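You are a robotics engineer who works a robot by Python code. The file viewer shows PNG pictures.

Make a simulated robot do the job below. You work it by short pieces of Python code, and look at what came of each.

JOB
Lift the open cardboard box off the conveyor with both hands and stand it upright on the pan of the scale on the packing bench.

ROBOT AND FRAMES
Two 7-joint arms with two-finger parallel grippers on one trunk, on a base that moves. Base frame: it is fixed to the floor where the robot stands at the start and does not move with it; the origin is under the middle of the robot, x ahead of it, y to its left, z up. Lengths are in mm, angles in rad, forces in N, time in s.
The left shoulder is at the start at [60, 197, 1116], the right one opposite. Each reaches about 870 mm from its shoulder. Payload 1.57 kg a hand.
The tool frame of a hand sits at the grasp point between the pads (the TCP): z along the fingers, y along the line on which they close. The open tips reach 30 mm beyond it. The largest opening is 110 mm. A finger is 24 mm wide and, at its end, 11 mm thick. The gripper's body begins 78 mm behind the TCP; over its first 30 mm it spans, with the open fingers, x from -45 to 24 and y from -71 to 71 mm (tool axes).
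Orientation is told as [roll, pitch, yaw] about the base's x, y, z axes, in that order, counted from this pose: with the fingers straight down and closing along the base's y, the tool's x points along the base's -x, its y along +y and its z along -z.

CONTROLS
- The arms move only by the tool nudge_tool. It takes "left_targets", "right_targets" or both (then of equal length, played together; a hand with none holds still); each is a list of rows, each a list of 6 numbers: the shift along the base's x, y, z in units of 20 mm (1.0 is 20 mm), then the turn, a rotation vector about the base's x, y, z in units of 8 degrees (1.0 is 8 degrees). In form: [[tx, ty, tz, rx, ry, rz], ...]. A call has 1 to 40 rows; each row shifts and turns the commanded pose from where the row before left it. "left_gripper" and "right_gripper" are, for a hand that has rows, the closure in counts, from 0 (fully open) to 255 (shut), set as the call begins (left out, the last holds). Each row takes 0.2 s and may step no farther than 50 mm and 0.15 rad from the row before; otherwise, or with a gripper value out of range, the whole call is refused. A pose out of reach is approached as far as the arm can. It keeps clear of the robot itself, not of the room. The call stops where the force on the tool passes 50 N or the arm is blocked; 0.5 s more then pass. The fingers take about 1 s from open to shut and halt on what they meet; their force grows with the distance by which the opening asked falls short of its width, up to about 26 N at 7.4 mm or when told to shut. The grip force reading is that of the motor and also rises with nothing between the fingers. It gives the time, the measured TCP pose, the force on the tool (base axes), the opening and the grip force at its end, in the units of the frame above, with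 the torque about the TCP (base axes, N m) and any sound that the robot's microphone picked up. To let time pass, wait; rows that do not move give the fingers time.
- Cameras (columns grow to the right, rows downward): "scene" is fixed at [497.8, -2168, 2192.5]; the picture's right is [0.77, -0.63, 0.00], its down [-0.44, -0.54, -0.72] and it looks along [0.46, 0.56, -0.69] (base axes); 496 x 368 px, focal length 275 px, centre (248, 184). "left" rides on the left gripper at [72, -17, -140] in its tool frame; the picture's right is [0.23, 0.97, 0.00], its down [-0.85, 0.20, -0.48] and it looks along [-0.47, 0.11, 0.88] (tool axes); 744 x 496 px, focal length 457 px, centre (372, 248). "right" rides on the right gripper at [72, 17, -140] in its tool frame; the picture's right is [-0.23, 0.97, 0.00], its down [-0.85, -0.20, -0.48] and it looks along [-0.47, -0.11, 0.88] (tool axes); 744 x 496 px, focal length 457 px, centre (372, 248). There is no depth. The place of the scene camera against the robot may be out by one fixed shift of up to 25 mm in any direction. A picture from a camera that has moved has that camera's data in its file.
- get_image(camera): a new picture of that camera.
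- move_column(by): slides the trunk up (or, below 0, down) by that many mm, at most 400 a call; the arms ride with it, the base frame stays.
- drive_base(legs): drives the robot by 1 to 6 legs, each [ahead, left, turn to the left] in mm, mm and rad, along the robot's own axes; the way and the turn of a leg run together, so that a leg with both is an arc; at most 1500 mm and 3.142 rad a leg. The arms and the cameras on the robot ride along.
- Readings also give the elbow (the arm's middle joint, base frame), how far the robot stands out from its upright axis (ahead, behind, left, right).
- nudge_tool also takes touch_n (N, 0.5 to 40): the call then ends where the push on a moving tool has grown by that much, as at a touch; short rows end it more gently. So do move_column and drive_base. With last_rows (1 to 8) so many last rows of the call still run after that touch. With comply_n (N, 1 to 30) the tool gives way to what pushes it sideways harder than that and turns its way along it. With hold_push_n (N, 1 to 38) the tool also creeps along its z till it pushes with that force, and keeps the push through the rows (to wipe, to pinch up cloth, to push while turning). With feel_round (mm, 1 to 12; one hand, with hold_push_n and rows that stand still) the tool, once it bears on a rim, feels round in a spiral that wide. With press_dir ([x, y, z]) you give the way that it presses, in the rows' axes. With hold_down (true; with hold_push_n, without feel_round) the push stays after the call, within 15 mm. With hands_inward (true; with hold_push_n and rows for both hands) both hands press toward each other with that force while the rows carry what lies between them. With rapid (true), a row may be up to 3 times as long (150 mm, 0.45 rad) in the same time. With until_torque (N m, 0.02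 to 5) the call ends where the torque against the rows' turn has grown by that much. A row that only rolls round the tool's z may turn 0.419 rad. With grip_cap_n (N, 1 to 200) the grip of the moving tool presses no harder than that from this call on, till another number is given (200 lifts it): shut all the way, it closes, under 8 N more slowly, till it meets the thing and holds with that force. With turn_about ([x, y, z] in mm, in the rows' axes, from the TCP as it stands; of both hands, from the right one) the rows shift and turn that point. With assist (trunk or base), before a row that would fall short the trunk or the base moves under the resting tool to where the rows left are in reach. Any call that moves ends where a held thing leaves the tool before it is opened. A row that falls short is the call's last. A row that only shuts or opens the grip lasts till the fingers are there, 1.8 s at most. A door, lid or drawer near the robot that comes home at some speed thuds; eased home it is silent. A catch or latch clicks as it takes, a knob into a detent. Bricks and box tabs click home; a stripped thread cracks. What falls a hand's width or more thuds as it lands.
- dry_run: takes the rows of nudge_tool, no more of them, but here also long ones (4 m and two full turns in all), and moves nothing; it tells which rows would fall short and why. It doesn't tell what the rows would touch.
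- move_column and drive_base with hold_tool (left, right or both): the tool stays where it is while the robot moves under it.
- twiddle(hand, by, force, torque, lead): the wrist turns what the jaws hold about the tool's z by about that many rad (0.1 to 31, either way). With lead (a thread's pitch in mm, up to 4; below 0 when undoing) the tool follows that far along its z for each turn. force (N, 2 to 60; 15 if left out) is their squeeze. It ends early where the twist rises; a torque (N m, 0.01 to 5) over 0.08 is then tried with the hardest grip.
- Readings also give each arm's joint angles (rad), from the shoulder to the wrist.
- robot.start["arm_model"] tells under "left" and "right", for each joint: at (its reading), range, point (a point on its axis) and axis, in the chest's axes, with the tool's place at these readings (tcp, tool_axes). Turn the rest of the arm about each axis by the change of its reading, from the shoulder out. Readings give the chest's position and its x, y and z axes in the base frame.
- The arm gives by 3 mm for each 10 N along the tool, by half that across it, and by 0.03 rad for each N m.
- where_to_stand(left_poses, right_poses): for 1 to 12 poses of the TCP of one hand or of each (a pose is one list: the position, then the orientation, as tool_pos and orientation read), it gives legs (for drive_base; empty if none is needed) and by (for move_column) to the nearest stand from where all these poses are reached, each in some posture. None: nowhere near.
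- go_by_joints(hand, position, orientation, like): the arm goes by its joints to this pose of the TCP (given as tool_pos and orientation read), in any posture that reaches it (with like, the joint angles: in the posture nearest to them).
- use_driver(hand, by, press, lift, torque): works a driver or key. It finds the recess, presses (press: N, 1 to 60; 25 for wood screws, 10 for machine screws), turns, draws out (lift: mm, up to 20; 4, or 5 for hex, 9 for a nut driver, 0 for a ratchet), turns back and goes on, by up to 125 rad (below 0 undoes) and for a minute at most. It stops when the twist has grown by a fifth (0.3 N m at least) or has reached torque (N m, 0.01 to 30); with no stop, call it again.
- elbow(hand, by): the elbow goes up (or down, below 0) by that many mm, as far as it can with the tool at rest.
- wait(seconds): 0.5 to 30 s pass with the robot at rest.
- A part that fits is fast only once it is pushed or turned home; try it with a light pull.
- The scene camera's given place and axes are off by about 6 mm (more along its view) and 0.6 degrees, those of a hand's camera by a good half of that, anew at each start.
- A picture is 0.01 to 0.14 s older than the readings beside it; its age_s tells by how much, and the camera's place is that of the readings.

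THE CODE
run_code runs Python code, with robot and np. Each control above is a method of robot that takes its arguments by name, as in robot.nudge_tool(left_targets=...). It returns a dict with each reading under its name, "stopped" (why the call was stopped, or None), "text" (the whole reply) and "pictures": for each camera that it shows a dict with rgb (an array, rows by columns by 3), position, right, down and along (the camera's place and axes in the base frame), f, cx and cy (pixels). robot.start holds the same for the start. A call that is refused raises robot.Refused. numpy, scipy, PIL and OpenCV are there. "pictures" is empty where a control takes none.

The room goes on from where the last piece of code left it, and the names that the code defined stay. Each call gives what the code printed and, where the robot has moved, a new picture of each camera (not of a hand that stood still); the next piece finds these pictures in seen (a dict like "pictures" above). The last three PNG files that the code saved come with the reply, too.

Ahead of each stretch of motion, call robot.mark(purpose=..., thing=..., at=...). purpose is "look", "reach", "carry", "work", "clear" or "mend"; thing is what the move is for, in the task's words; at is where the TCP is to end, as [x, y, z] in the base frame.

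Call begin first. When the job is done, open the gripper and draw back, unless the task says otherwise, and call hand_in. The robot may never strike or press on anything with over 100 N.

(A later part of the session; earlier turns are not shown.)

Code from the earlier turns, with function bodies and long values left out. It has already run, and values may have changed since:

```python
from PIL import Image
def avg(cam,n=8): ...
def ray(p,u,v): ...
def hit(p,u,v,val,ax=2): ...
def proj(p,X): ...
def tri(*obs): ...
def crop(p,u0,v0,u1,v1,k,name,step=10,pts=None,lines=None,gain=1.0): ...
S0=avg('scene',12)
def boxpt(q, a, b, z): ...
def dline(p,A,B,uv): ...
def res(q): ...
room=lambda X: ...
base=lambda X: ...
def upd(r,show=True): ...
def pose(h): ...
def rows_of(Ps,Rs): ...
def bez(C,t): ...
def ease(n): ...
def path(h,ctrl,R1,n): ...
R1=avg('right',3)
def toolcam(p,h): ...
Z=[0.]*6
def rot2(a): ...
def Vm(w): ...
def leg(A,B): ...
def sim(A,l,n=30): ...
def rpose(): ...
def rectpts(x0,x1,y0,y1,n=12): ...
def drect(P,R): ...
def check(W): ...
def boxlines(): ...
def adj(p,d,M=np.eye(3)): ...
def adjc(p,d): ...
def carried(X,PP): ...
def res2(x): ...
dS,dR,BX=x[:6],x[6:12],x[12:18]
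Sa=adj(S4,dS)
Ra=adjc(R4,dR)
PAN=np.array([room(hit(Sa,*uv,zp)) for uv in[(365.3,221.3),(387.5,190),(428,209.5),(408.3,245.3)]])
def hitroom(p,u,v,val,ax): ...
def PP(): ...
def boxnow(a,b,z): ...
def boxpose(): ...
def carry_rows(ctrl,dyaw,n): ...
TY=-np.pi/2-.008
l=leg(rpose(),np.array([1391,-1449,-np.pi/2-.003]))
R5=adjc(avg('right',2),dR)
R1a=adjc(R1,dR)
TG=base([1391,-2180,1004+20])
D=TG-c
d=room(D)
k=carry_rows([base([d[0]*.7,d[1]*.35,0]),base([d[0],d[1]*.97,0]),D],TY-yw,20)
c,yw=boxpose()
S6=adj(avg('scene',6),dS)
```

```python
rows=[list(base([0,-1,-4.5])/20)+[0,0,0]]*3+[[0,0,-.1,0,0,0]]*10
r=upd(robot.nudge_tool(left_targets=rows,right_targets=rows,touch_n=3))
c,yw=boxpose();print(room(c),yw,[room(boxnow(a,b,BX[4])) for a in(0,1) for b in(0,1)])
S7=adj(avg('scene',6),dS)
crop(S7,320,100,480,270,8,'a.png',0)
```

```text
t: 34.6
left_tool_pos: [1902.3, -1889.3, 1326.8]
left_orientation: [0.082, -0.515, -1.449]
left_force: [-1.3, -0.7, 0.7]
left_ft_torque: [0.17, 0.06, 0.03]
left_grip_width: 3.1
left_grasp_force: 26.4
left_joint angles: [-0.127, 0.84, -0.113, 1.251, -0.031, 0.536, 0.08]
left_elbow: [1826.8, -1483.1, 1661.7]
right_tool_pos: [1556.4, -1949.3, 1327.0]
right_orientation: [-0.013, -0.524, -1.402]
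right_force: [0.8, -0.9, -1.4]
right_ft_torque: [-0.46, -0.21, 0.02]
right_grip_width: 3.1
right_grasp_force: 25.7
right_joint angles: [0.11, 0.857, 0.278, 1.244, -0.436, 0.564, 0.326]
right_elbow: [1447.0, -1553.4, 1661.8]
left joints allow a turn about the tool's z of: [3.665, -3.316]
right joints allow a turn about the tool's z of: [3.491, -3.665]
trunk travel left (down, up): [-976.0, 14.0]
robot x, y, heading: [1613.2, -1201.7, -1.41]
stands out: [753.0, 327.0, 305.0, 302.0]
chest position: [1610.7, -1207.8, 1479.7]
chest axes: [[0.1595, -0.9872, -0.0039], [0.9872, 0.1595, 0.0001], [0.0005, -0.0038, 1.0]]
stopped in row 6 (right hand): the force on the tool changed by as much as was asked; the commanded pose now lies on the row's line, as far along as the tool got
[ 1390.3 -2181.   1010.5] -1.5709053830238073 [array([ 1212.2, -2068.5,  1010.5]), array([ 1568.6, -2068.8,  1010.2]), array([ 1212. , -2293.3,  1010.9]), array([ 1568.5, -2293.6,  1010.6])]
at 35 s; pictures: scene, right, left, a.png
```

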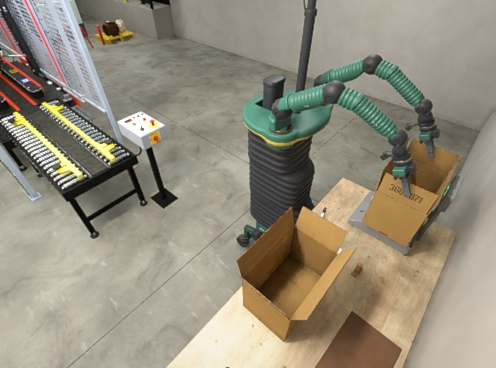

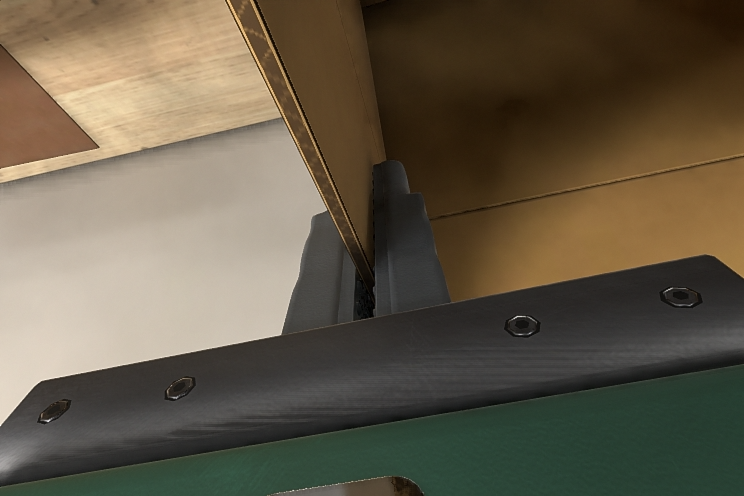

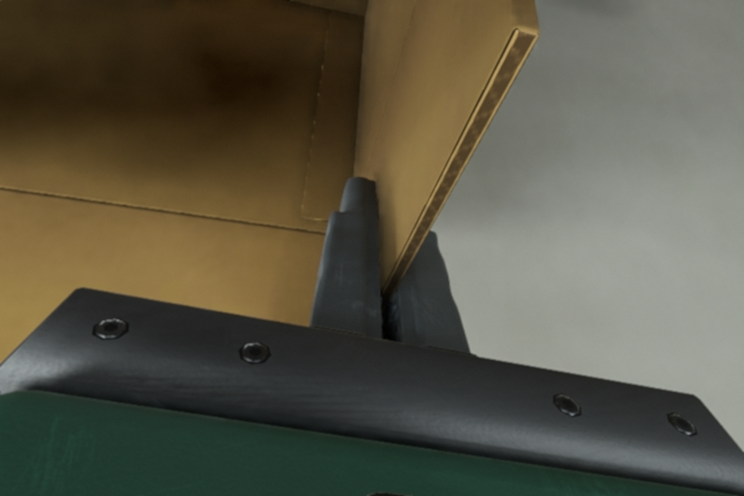

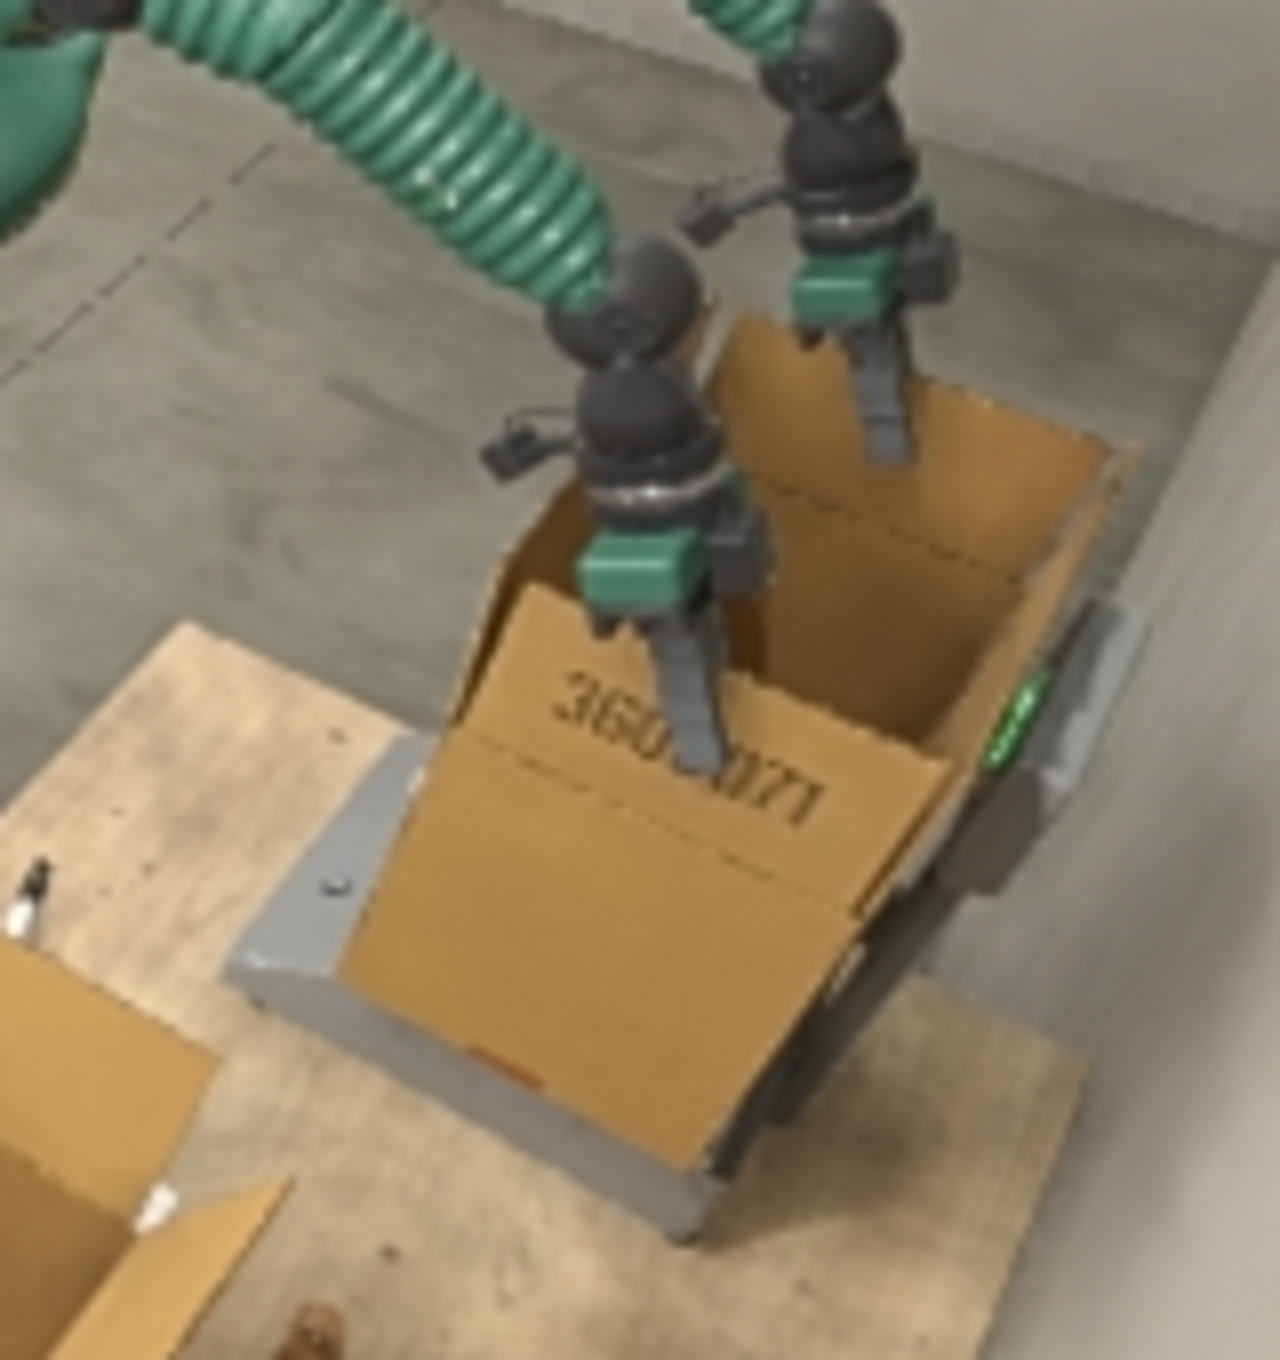

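```python
r=upd(robot.wait(seconds=0.6),False)
print({k:v for k,v in r.items() if 'force' in k or 'torque' in k})
```

```text
{'left_force': [-0.8, 0.1, 0.2], 'left_mean force': [-0.1, -0.6, -0.83], 'left_ft_torque': [0.45, 0.16, 0.05], 'left_grasp_force': 25.9, 'right_force': [0.2, 0.4, -1.3], 'right_mean force': [0.8, -0.12, -1.1], 'right_ft_torque': [-0.26, -0.09, -0.01], 'right_grasp_force': 25.6}
at 35 s; pictures: scene
```

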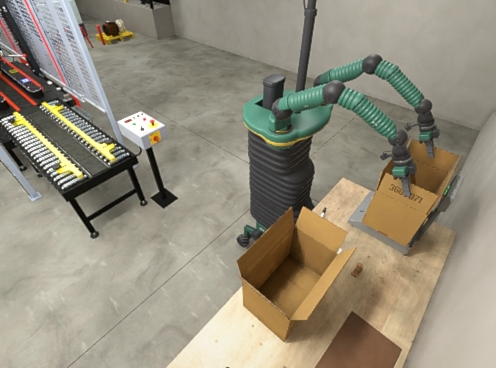

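```python
rows=[[0,0,-.075,0,0,0],Z,Z,Z]
r=upd(robot.nudge_tool(left_targets=rows,right_targets=rows),False)
print(r['stopped'],{k:v for k,v in r.items() if 'force' in k or 'torque' in k or 'tool_pos' in k})
c,yw=boxpose();print(room(c),yw)
```

```text
None {'left_tool_pos': [1902.3, -1889.3, 1326.8], 'left_force': [-0.4, -0.3, 2.6], 'left_mean force': [-1.16, 0.22, 1.29], 'left_ft_torque': [0.48, 0.18, -0.05], 'left_grasp_force': 26.1, 'right_tool_pos': [1557.1, -1945.6, 1326.4], 'right_force': [0.6, -0.7, 0.9], 'right_mean force': [0.81, -0.67, 0.55], 'right_ft_torque': [-0.48, -0.11, -0.07], 'right_grasp_force': 26.4}
[ 1390.6 -2180.2  1010.1] -1.580986512271885
at 36 s; pictures: scene
```

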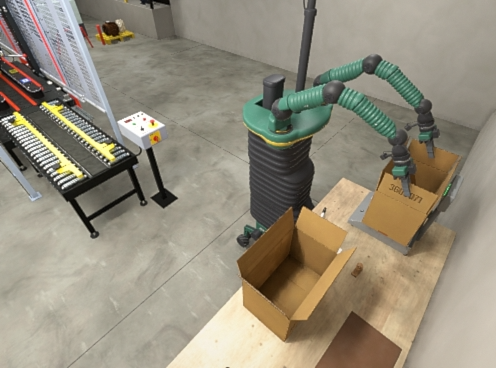

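```python
end=base([0,210,130])
robot.mark(purpose='clear',thing='open cardboard box',at=(pose('left')[0]+end).tolist())
r=upd(robot.nudge_tool(left_targets=[Z],right_targets=[Z],left_gripper=150,right_gripper=150),False)
print(r['left_grip_width'],r['right_grip_width'])
if min(r['left_grip_width'],r['right_grip_width'])>25:
    k={}
    for h in('left','right'):
        p,R=pose(h);k[h+'_targets']=path(h,[p+base([0,55,130]),p+end],R,9)[0]
    r=upd(robot.nudge_tool(left_gripper=0,right_gripper=0,**k))
S8=adj(avg('scene',8),dS)
pc=[base(p+[0,0,3]) for p in PAN]
crop(S8,320,100,480,270,8,'a.png',0,lines=[(pc[i],pc[(i+1)%4]) for i in range(4)])
df=np.abs(S8['rgb'].astype(int)-S0['rgb']).max(2)
Image.fromarray(np.clip(df*3,0,255).astype(np.uint8)).resize((1240,920)).save('b.png')
```

```text
44.8 45.2
t: 40.0
left_tool_pos: [1866.5, -1685.0, 1451.9]
left_orientation: [0.081, -0.515, -1.452]
left_force: [0.6, 0.1, 0.3]
left_ft_torque: [-0.01, 0.0, -0.02]
left_grip_width: 109.9
left_grasp_force: 0.1
left_joint angles: [-0.271, 0.047, -0.169, 2.049, -0.199, 0.543, 0.225]
left_elbow: [1812.7, -1280.4, 1789.7]
right_tool_pos: [1523.0, -1741.1, 1456.4]
right_orientation: [-0.017, -0.521, -1.406]
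right_force: [-0.6, 0.5, -0.5]
right_ft_torque: [-0.01, -0.02, -0.01]
right_grip_width: 109.9
right_grasp_force: 0.1
right_joint angles: [0.291, 0.045, 0.387, 2.042, -0.148, 0.543, 0.195]
right_elbow: [1430.4, -1341.1, 1788.8]
left joints allow a turn about the tool's z of: [3.142, -2.793]
right joints allow a turn about the tool's z of: [2.793, -3.142]
trunk travel left (down, up): [-976.0, 14.0]
robot x, y, heading: [1613.2, -1201.6, -1.41]
stands out: [543.0, 328.0, 305.0, 302.0]
chest position: [1610.9, -1205.2, 1480.4]
chest axes: [[0.1595, -0.9872, -0.0018], [0.9872, 0.1595, -0.0001], [0.0004, -0.0018, 1.0]]
at 40 s; pictures: scene, right, left, a.png, b.png
```

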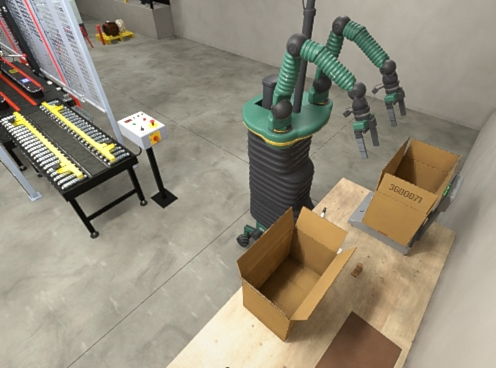

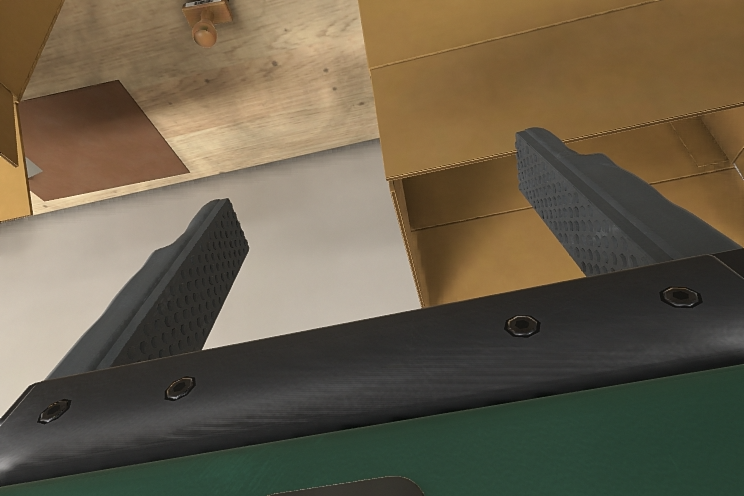

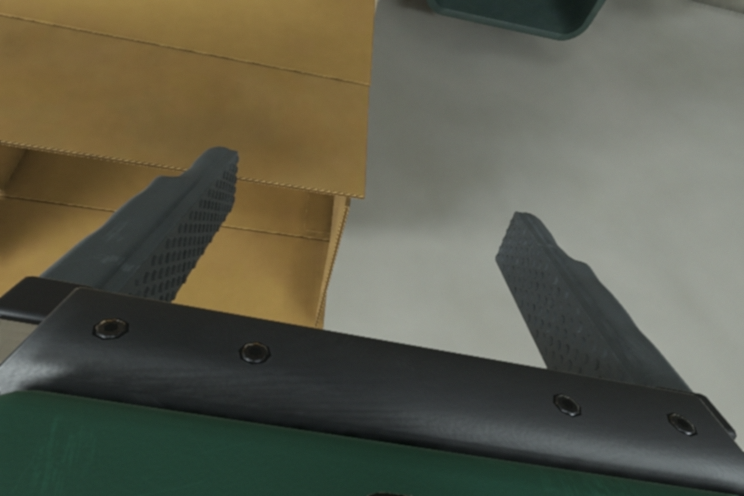

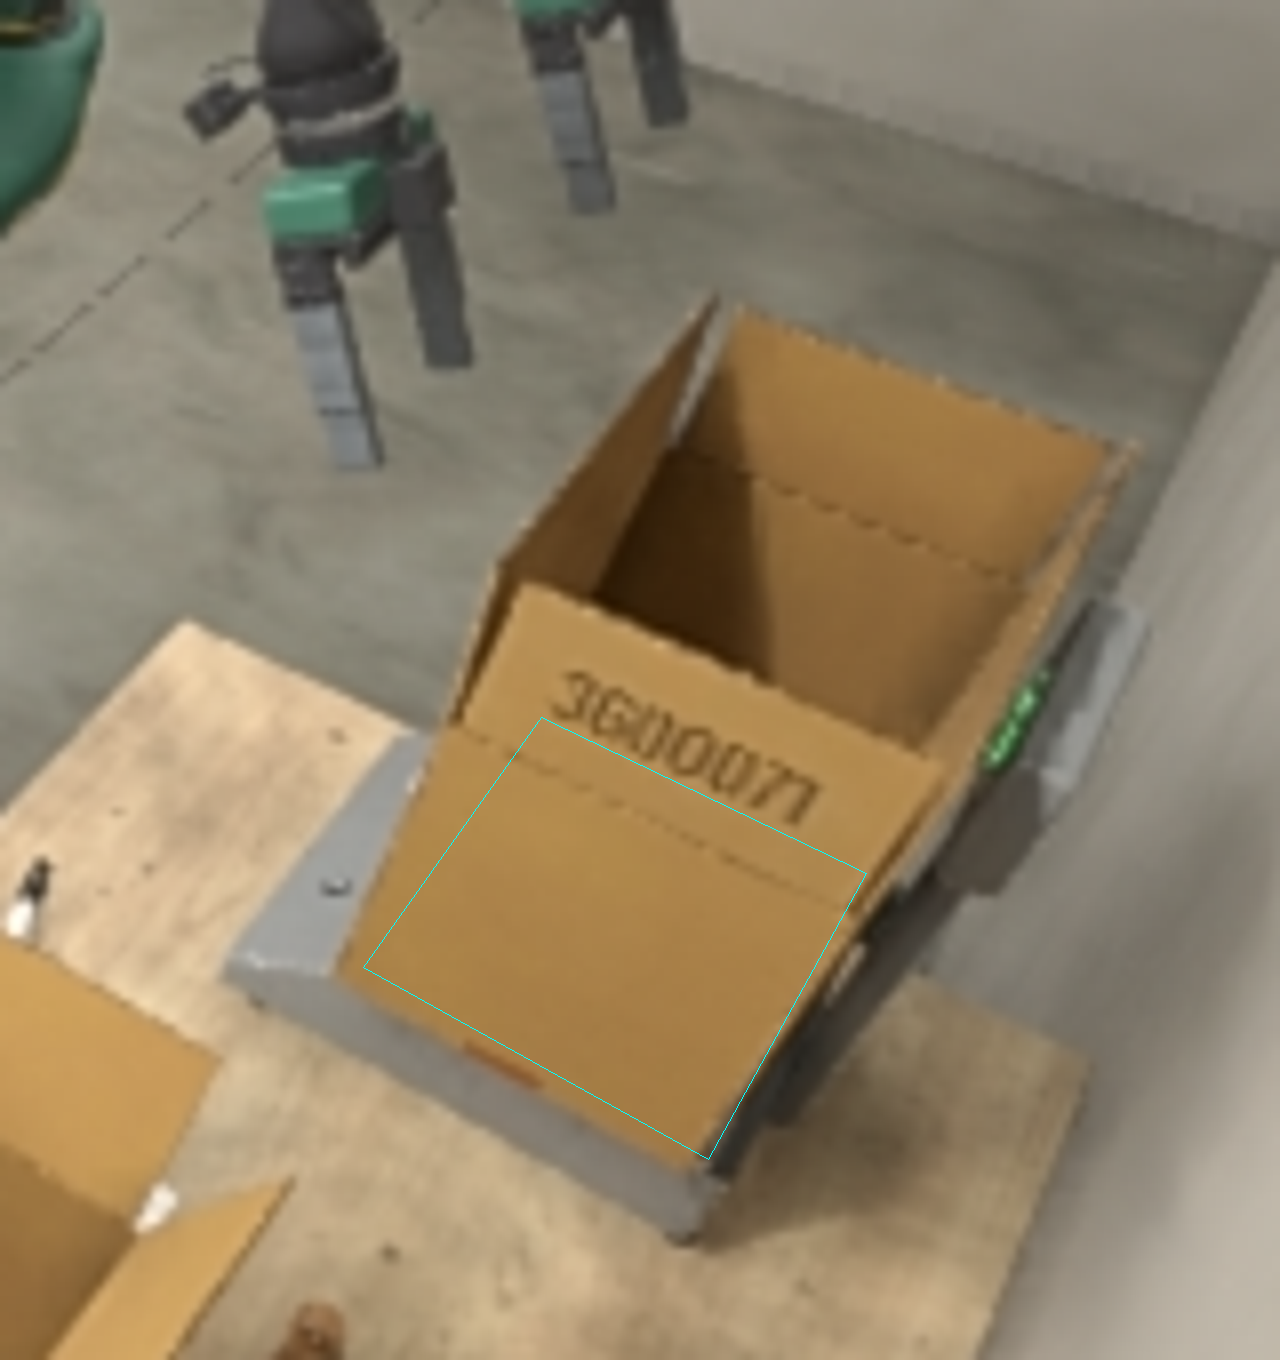

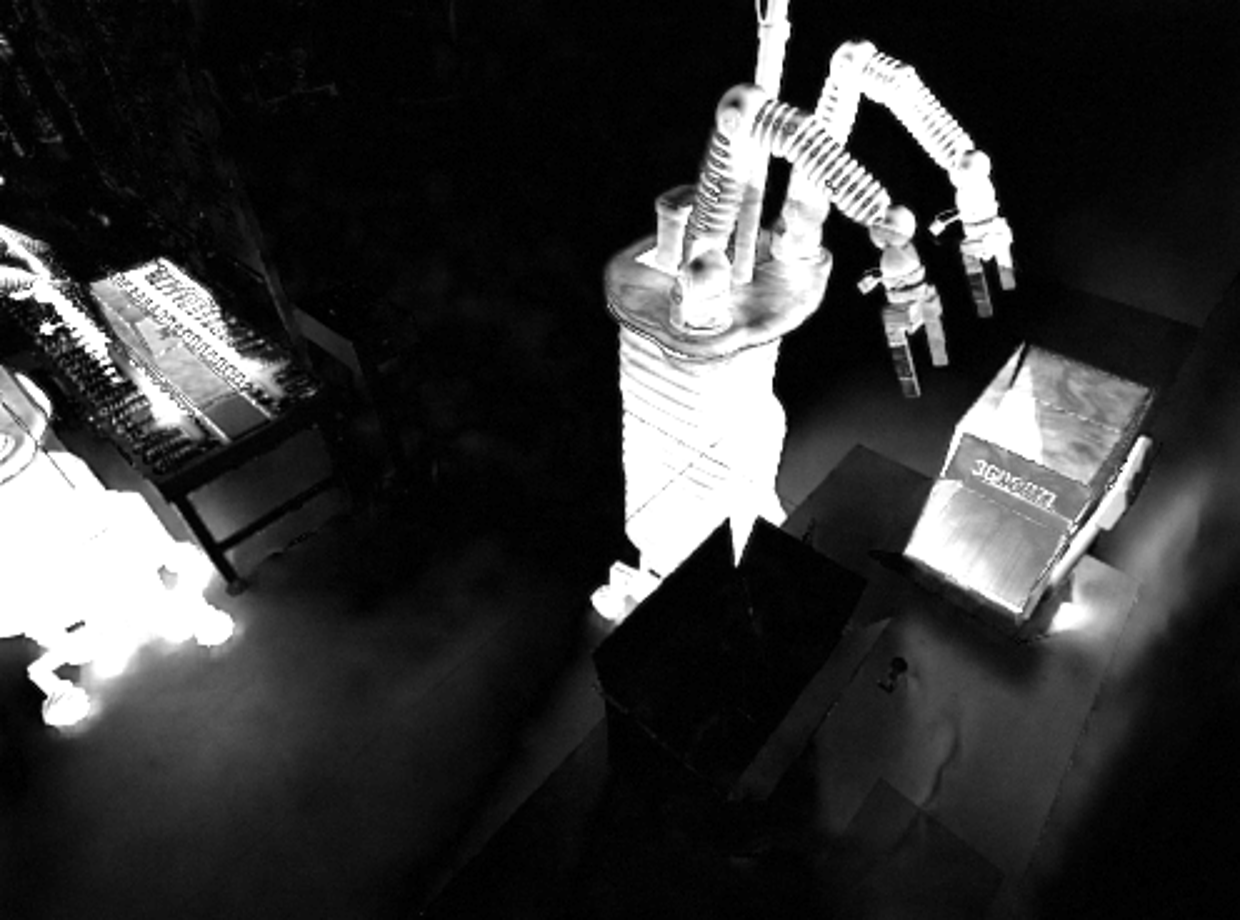

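Request:
hand_in()

```text
Handed in.
```

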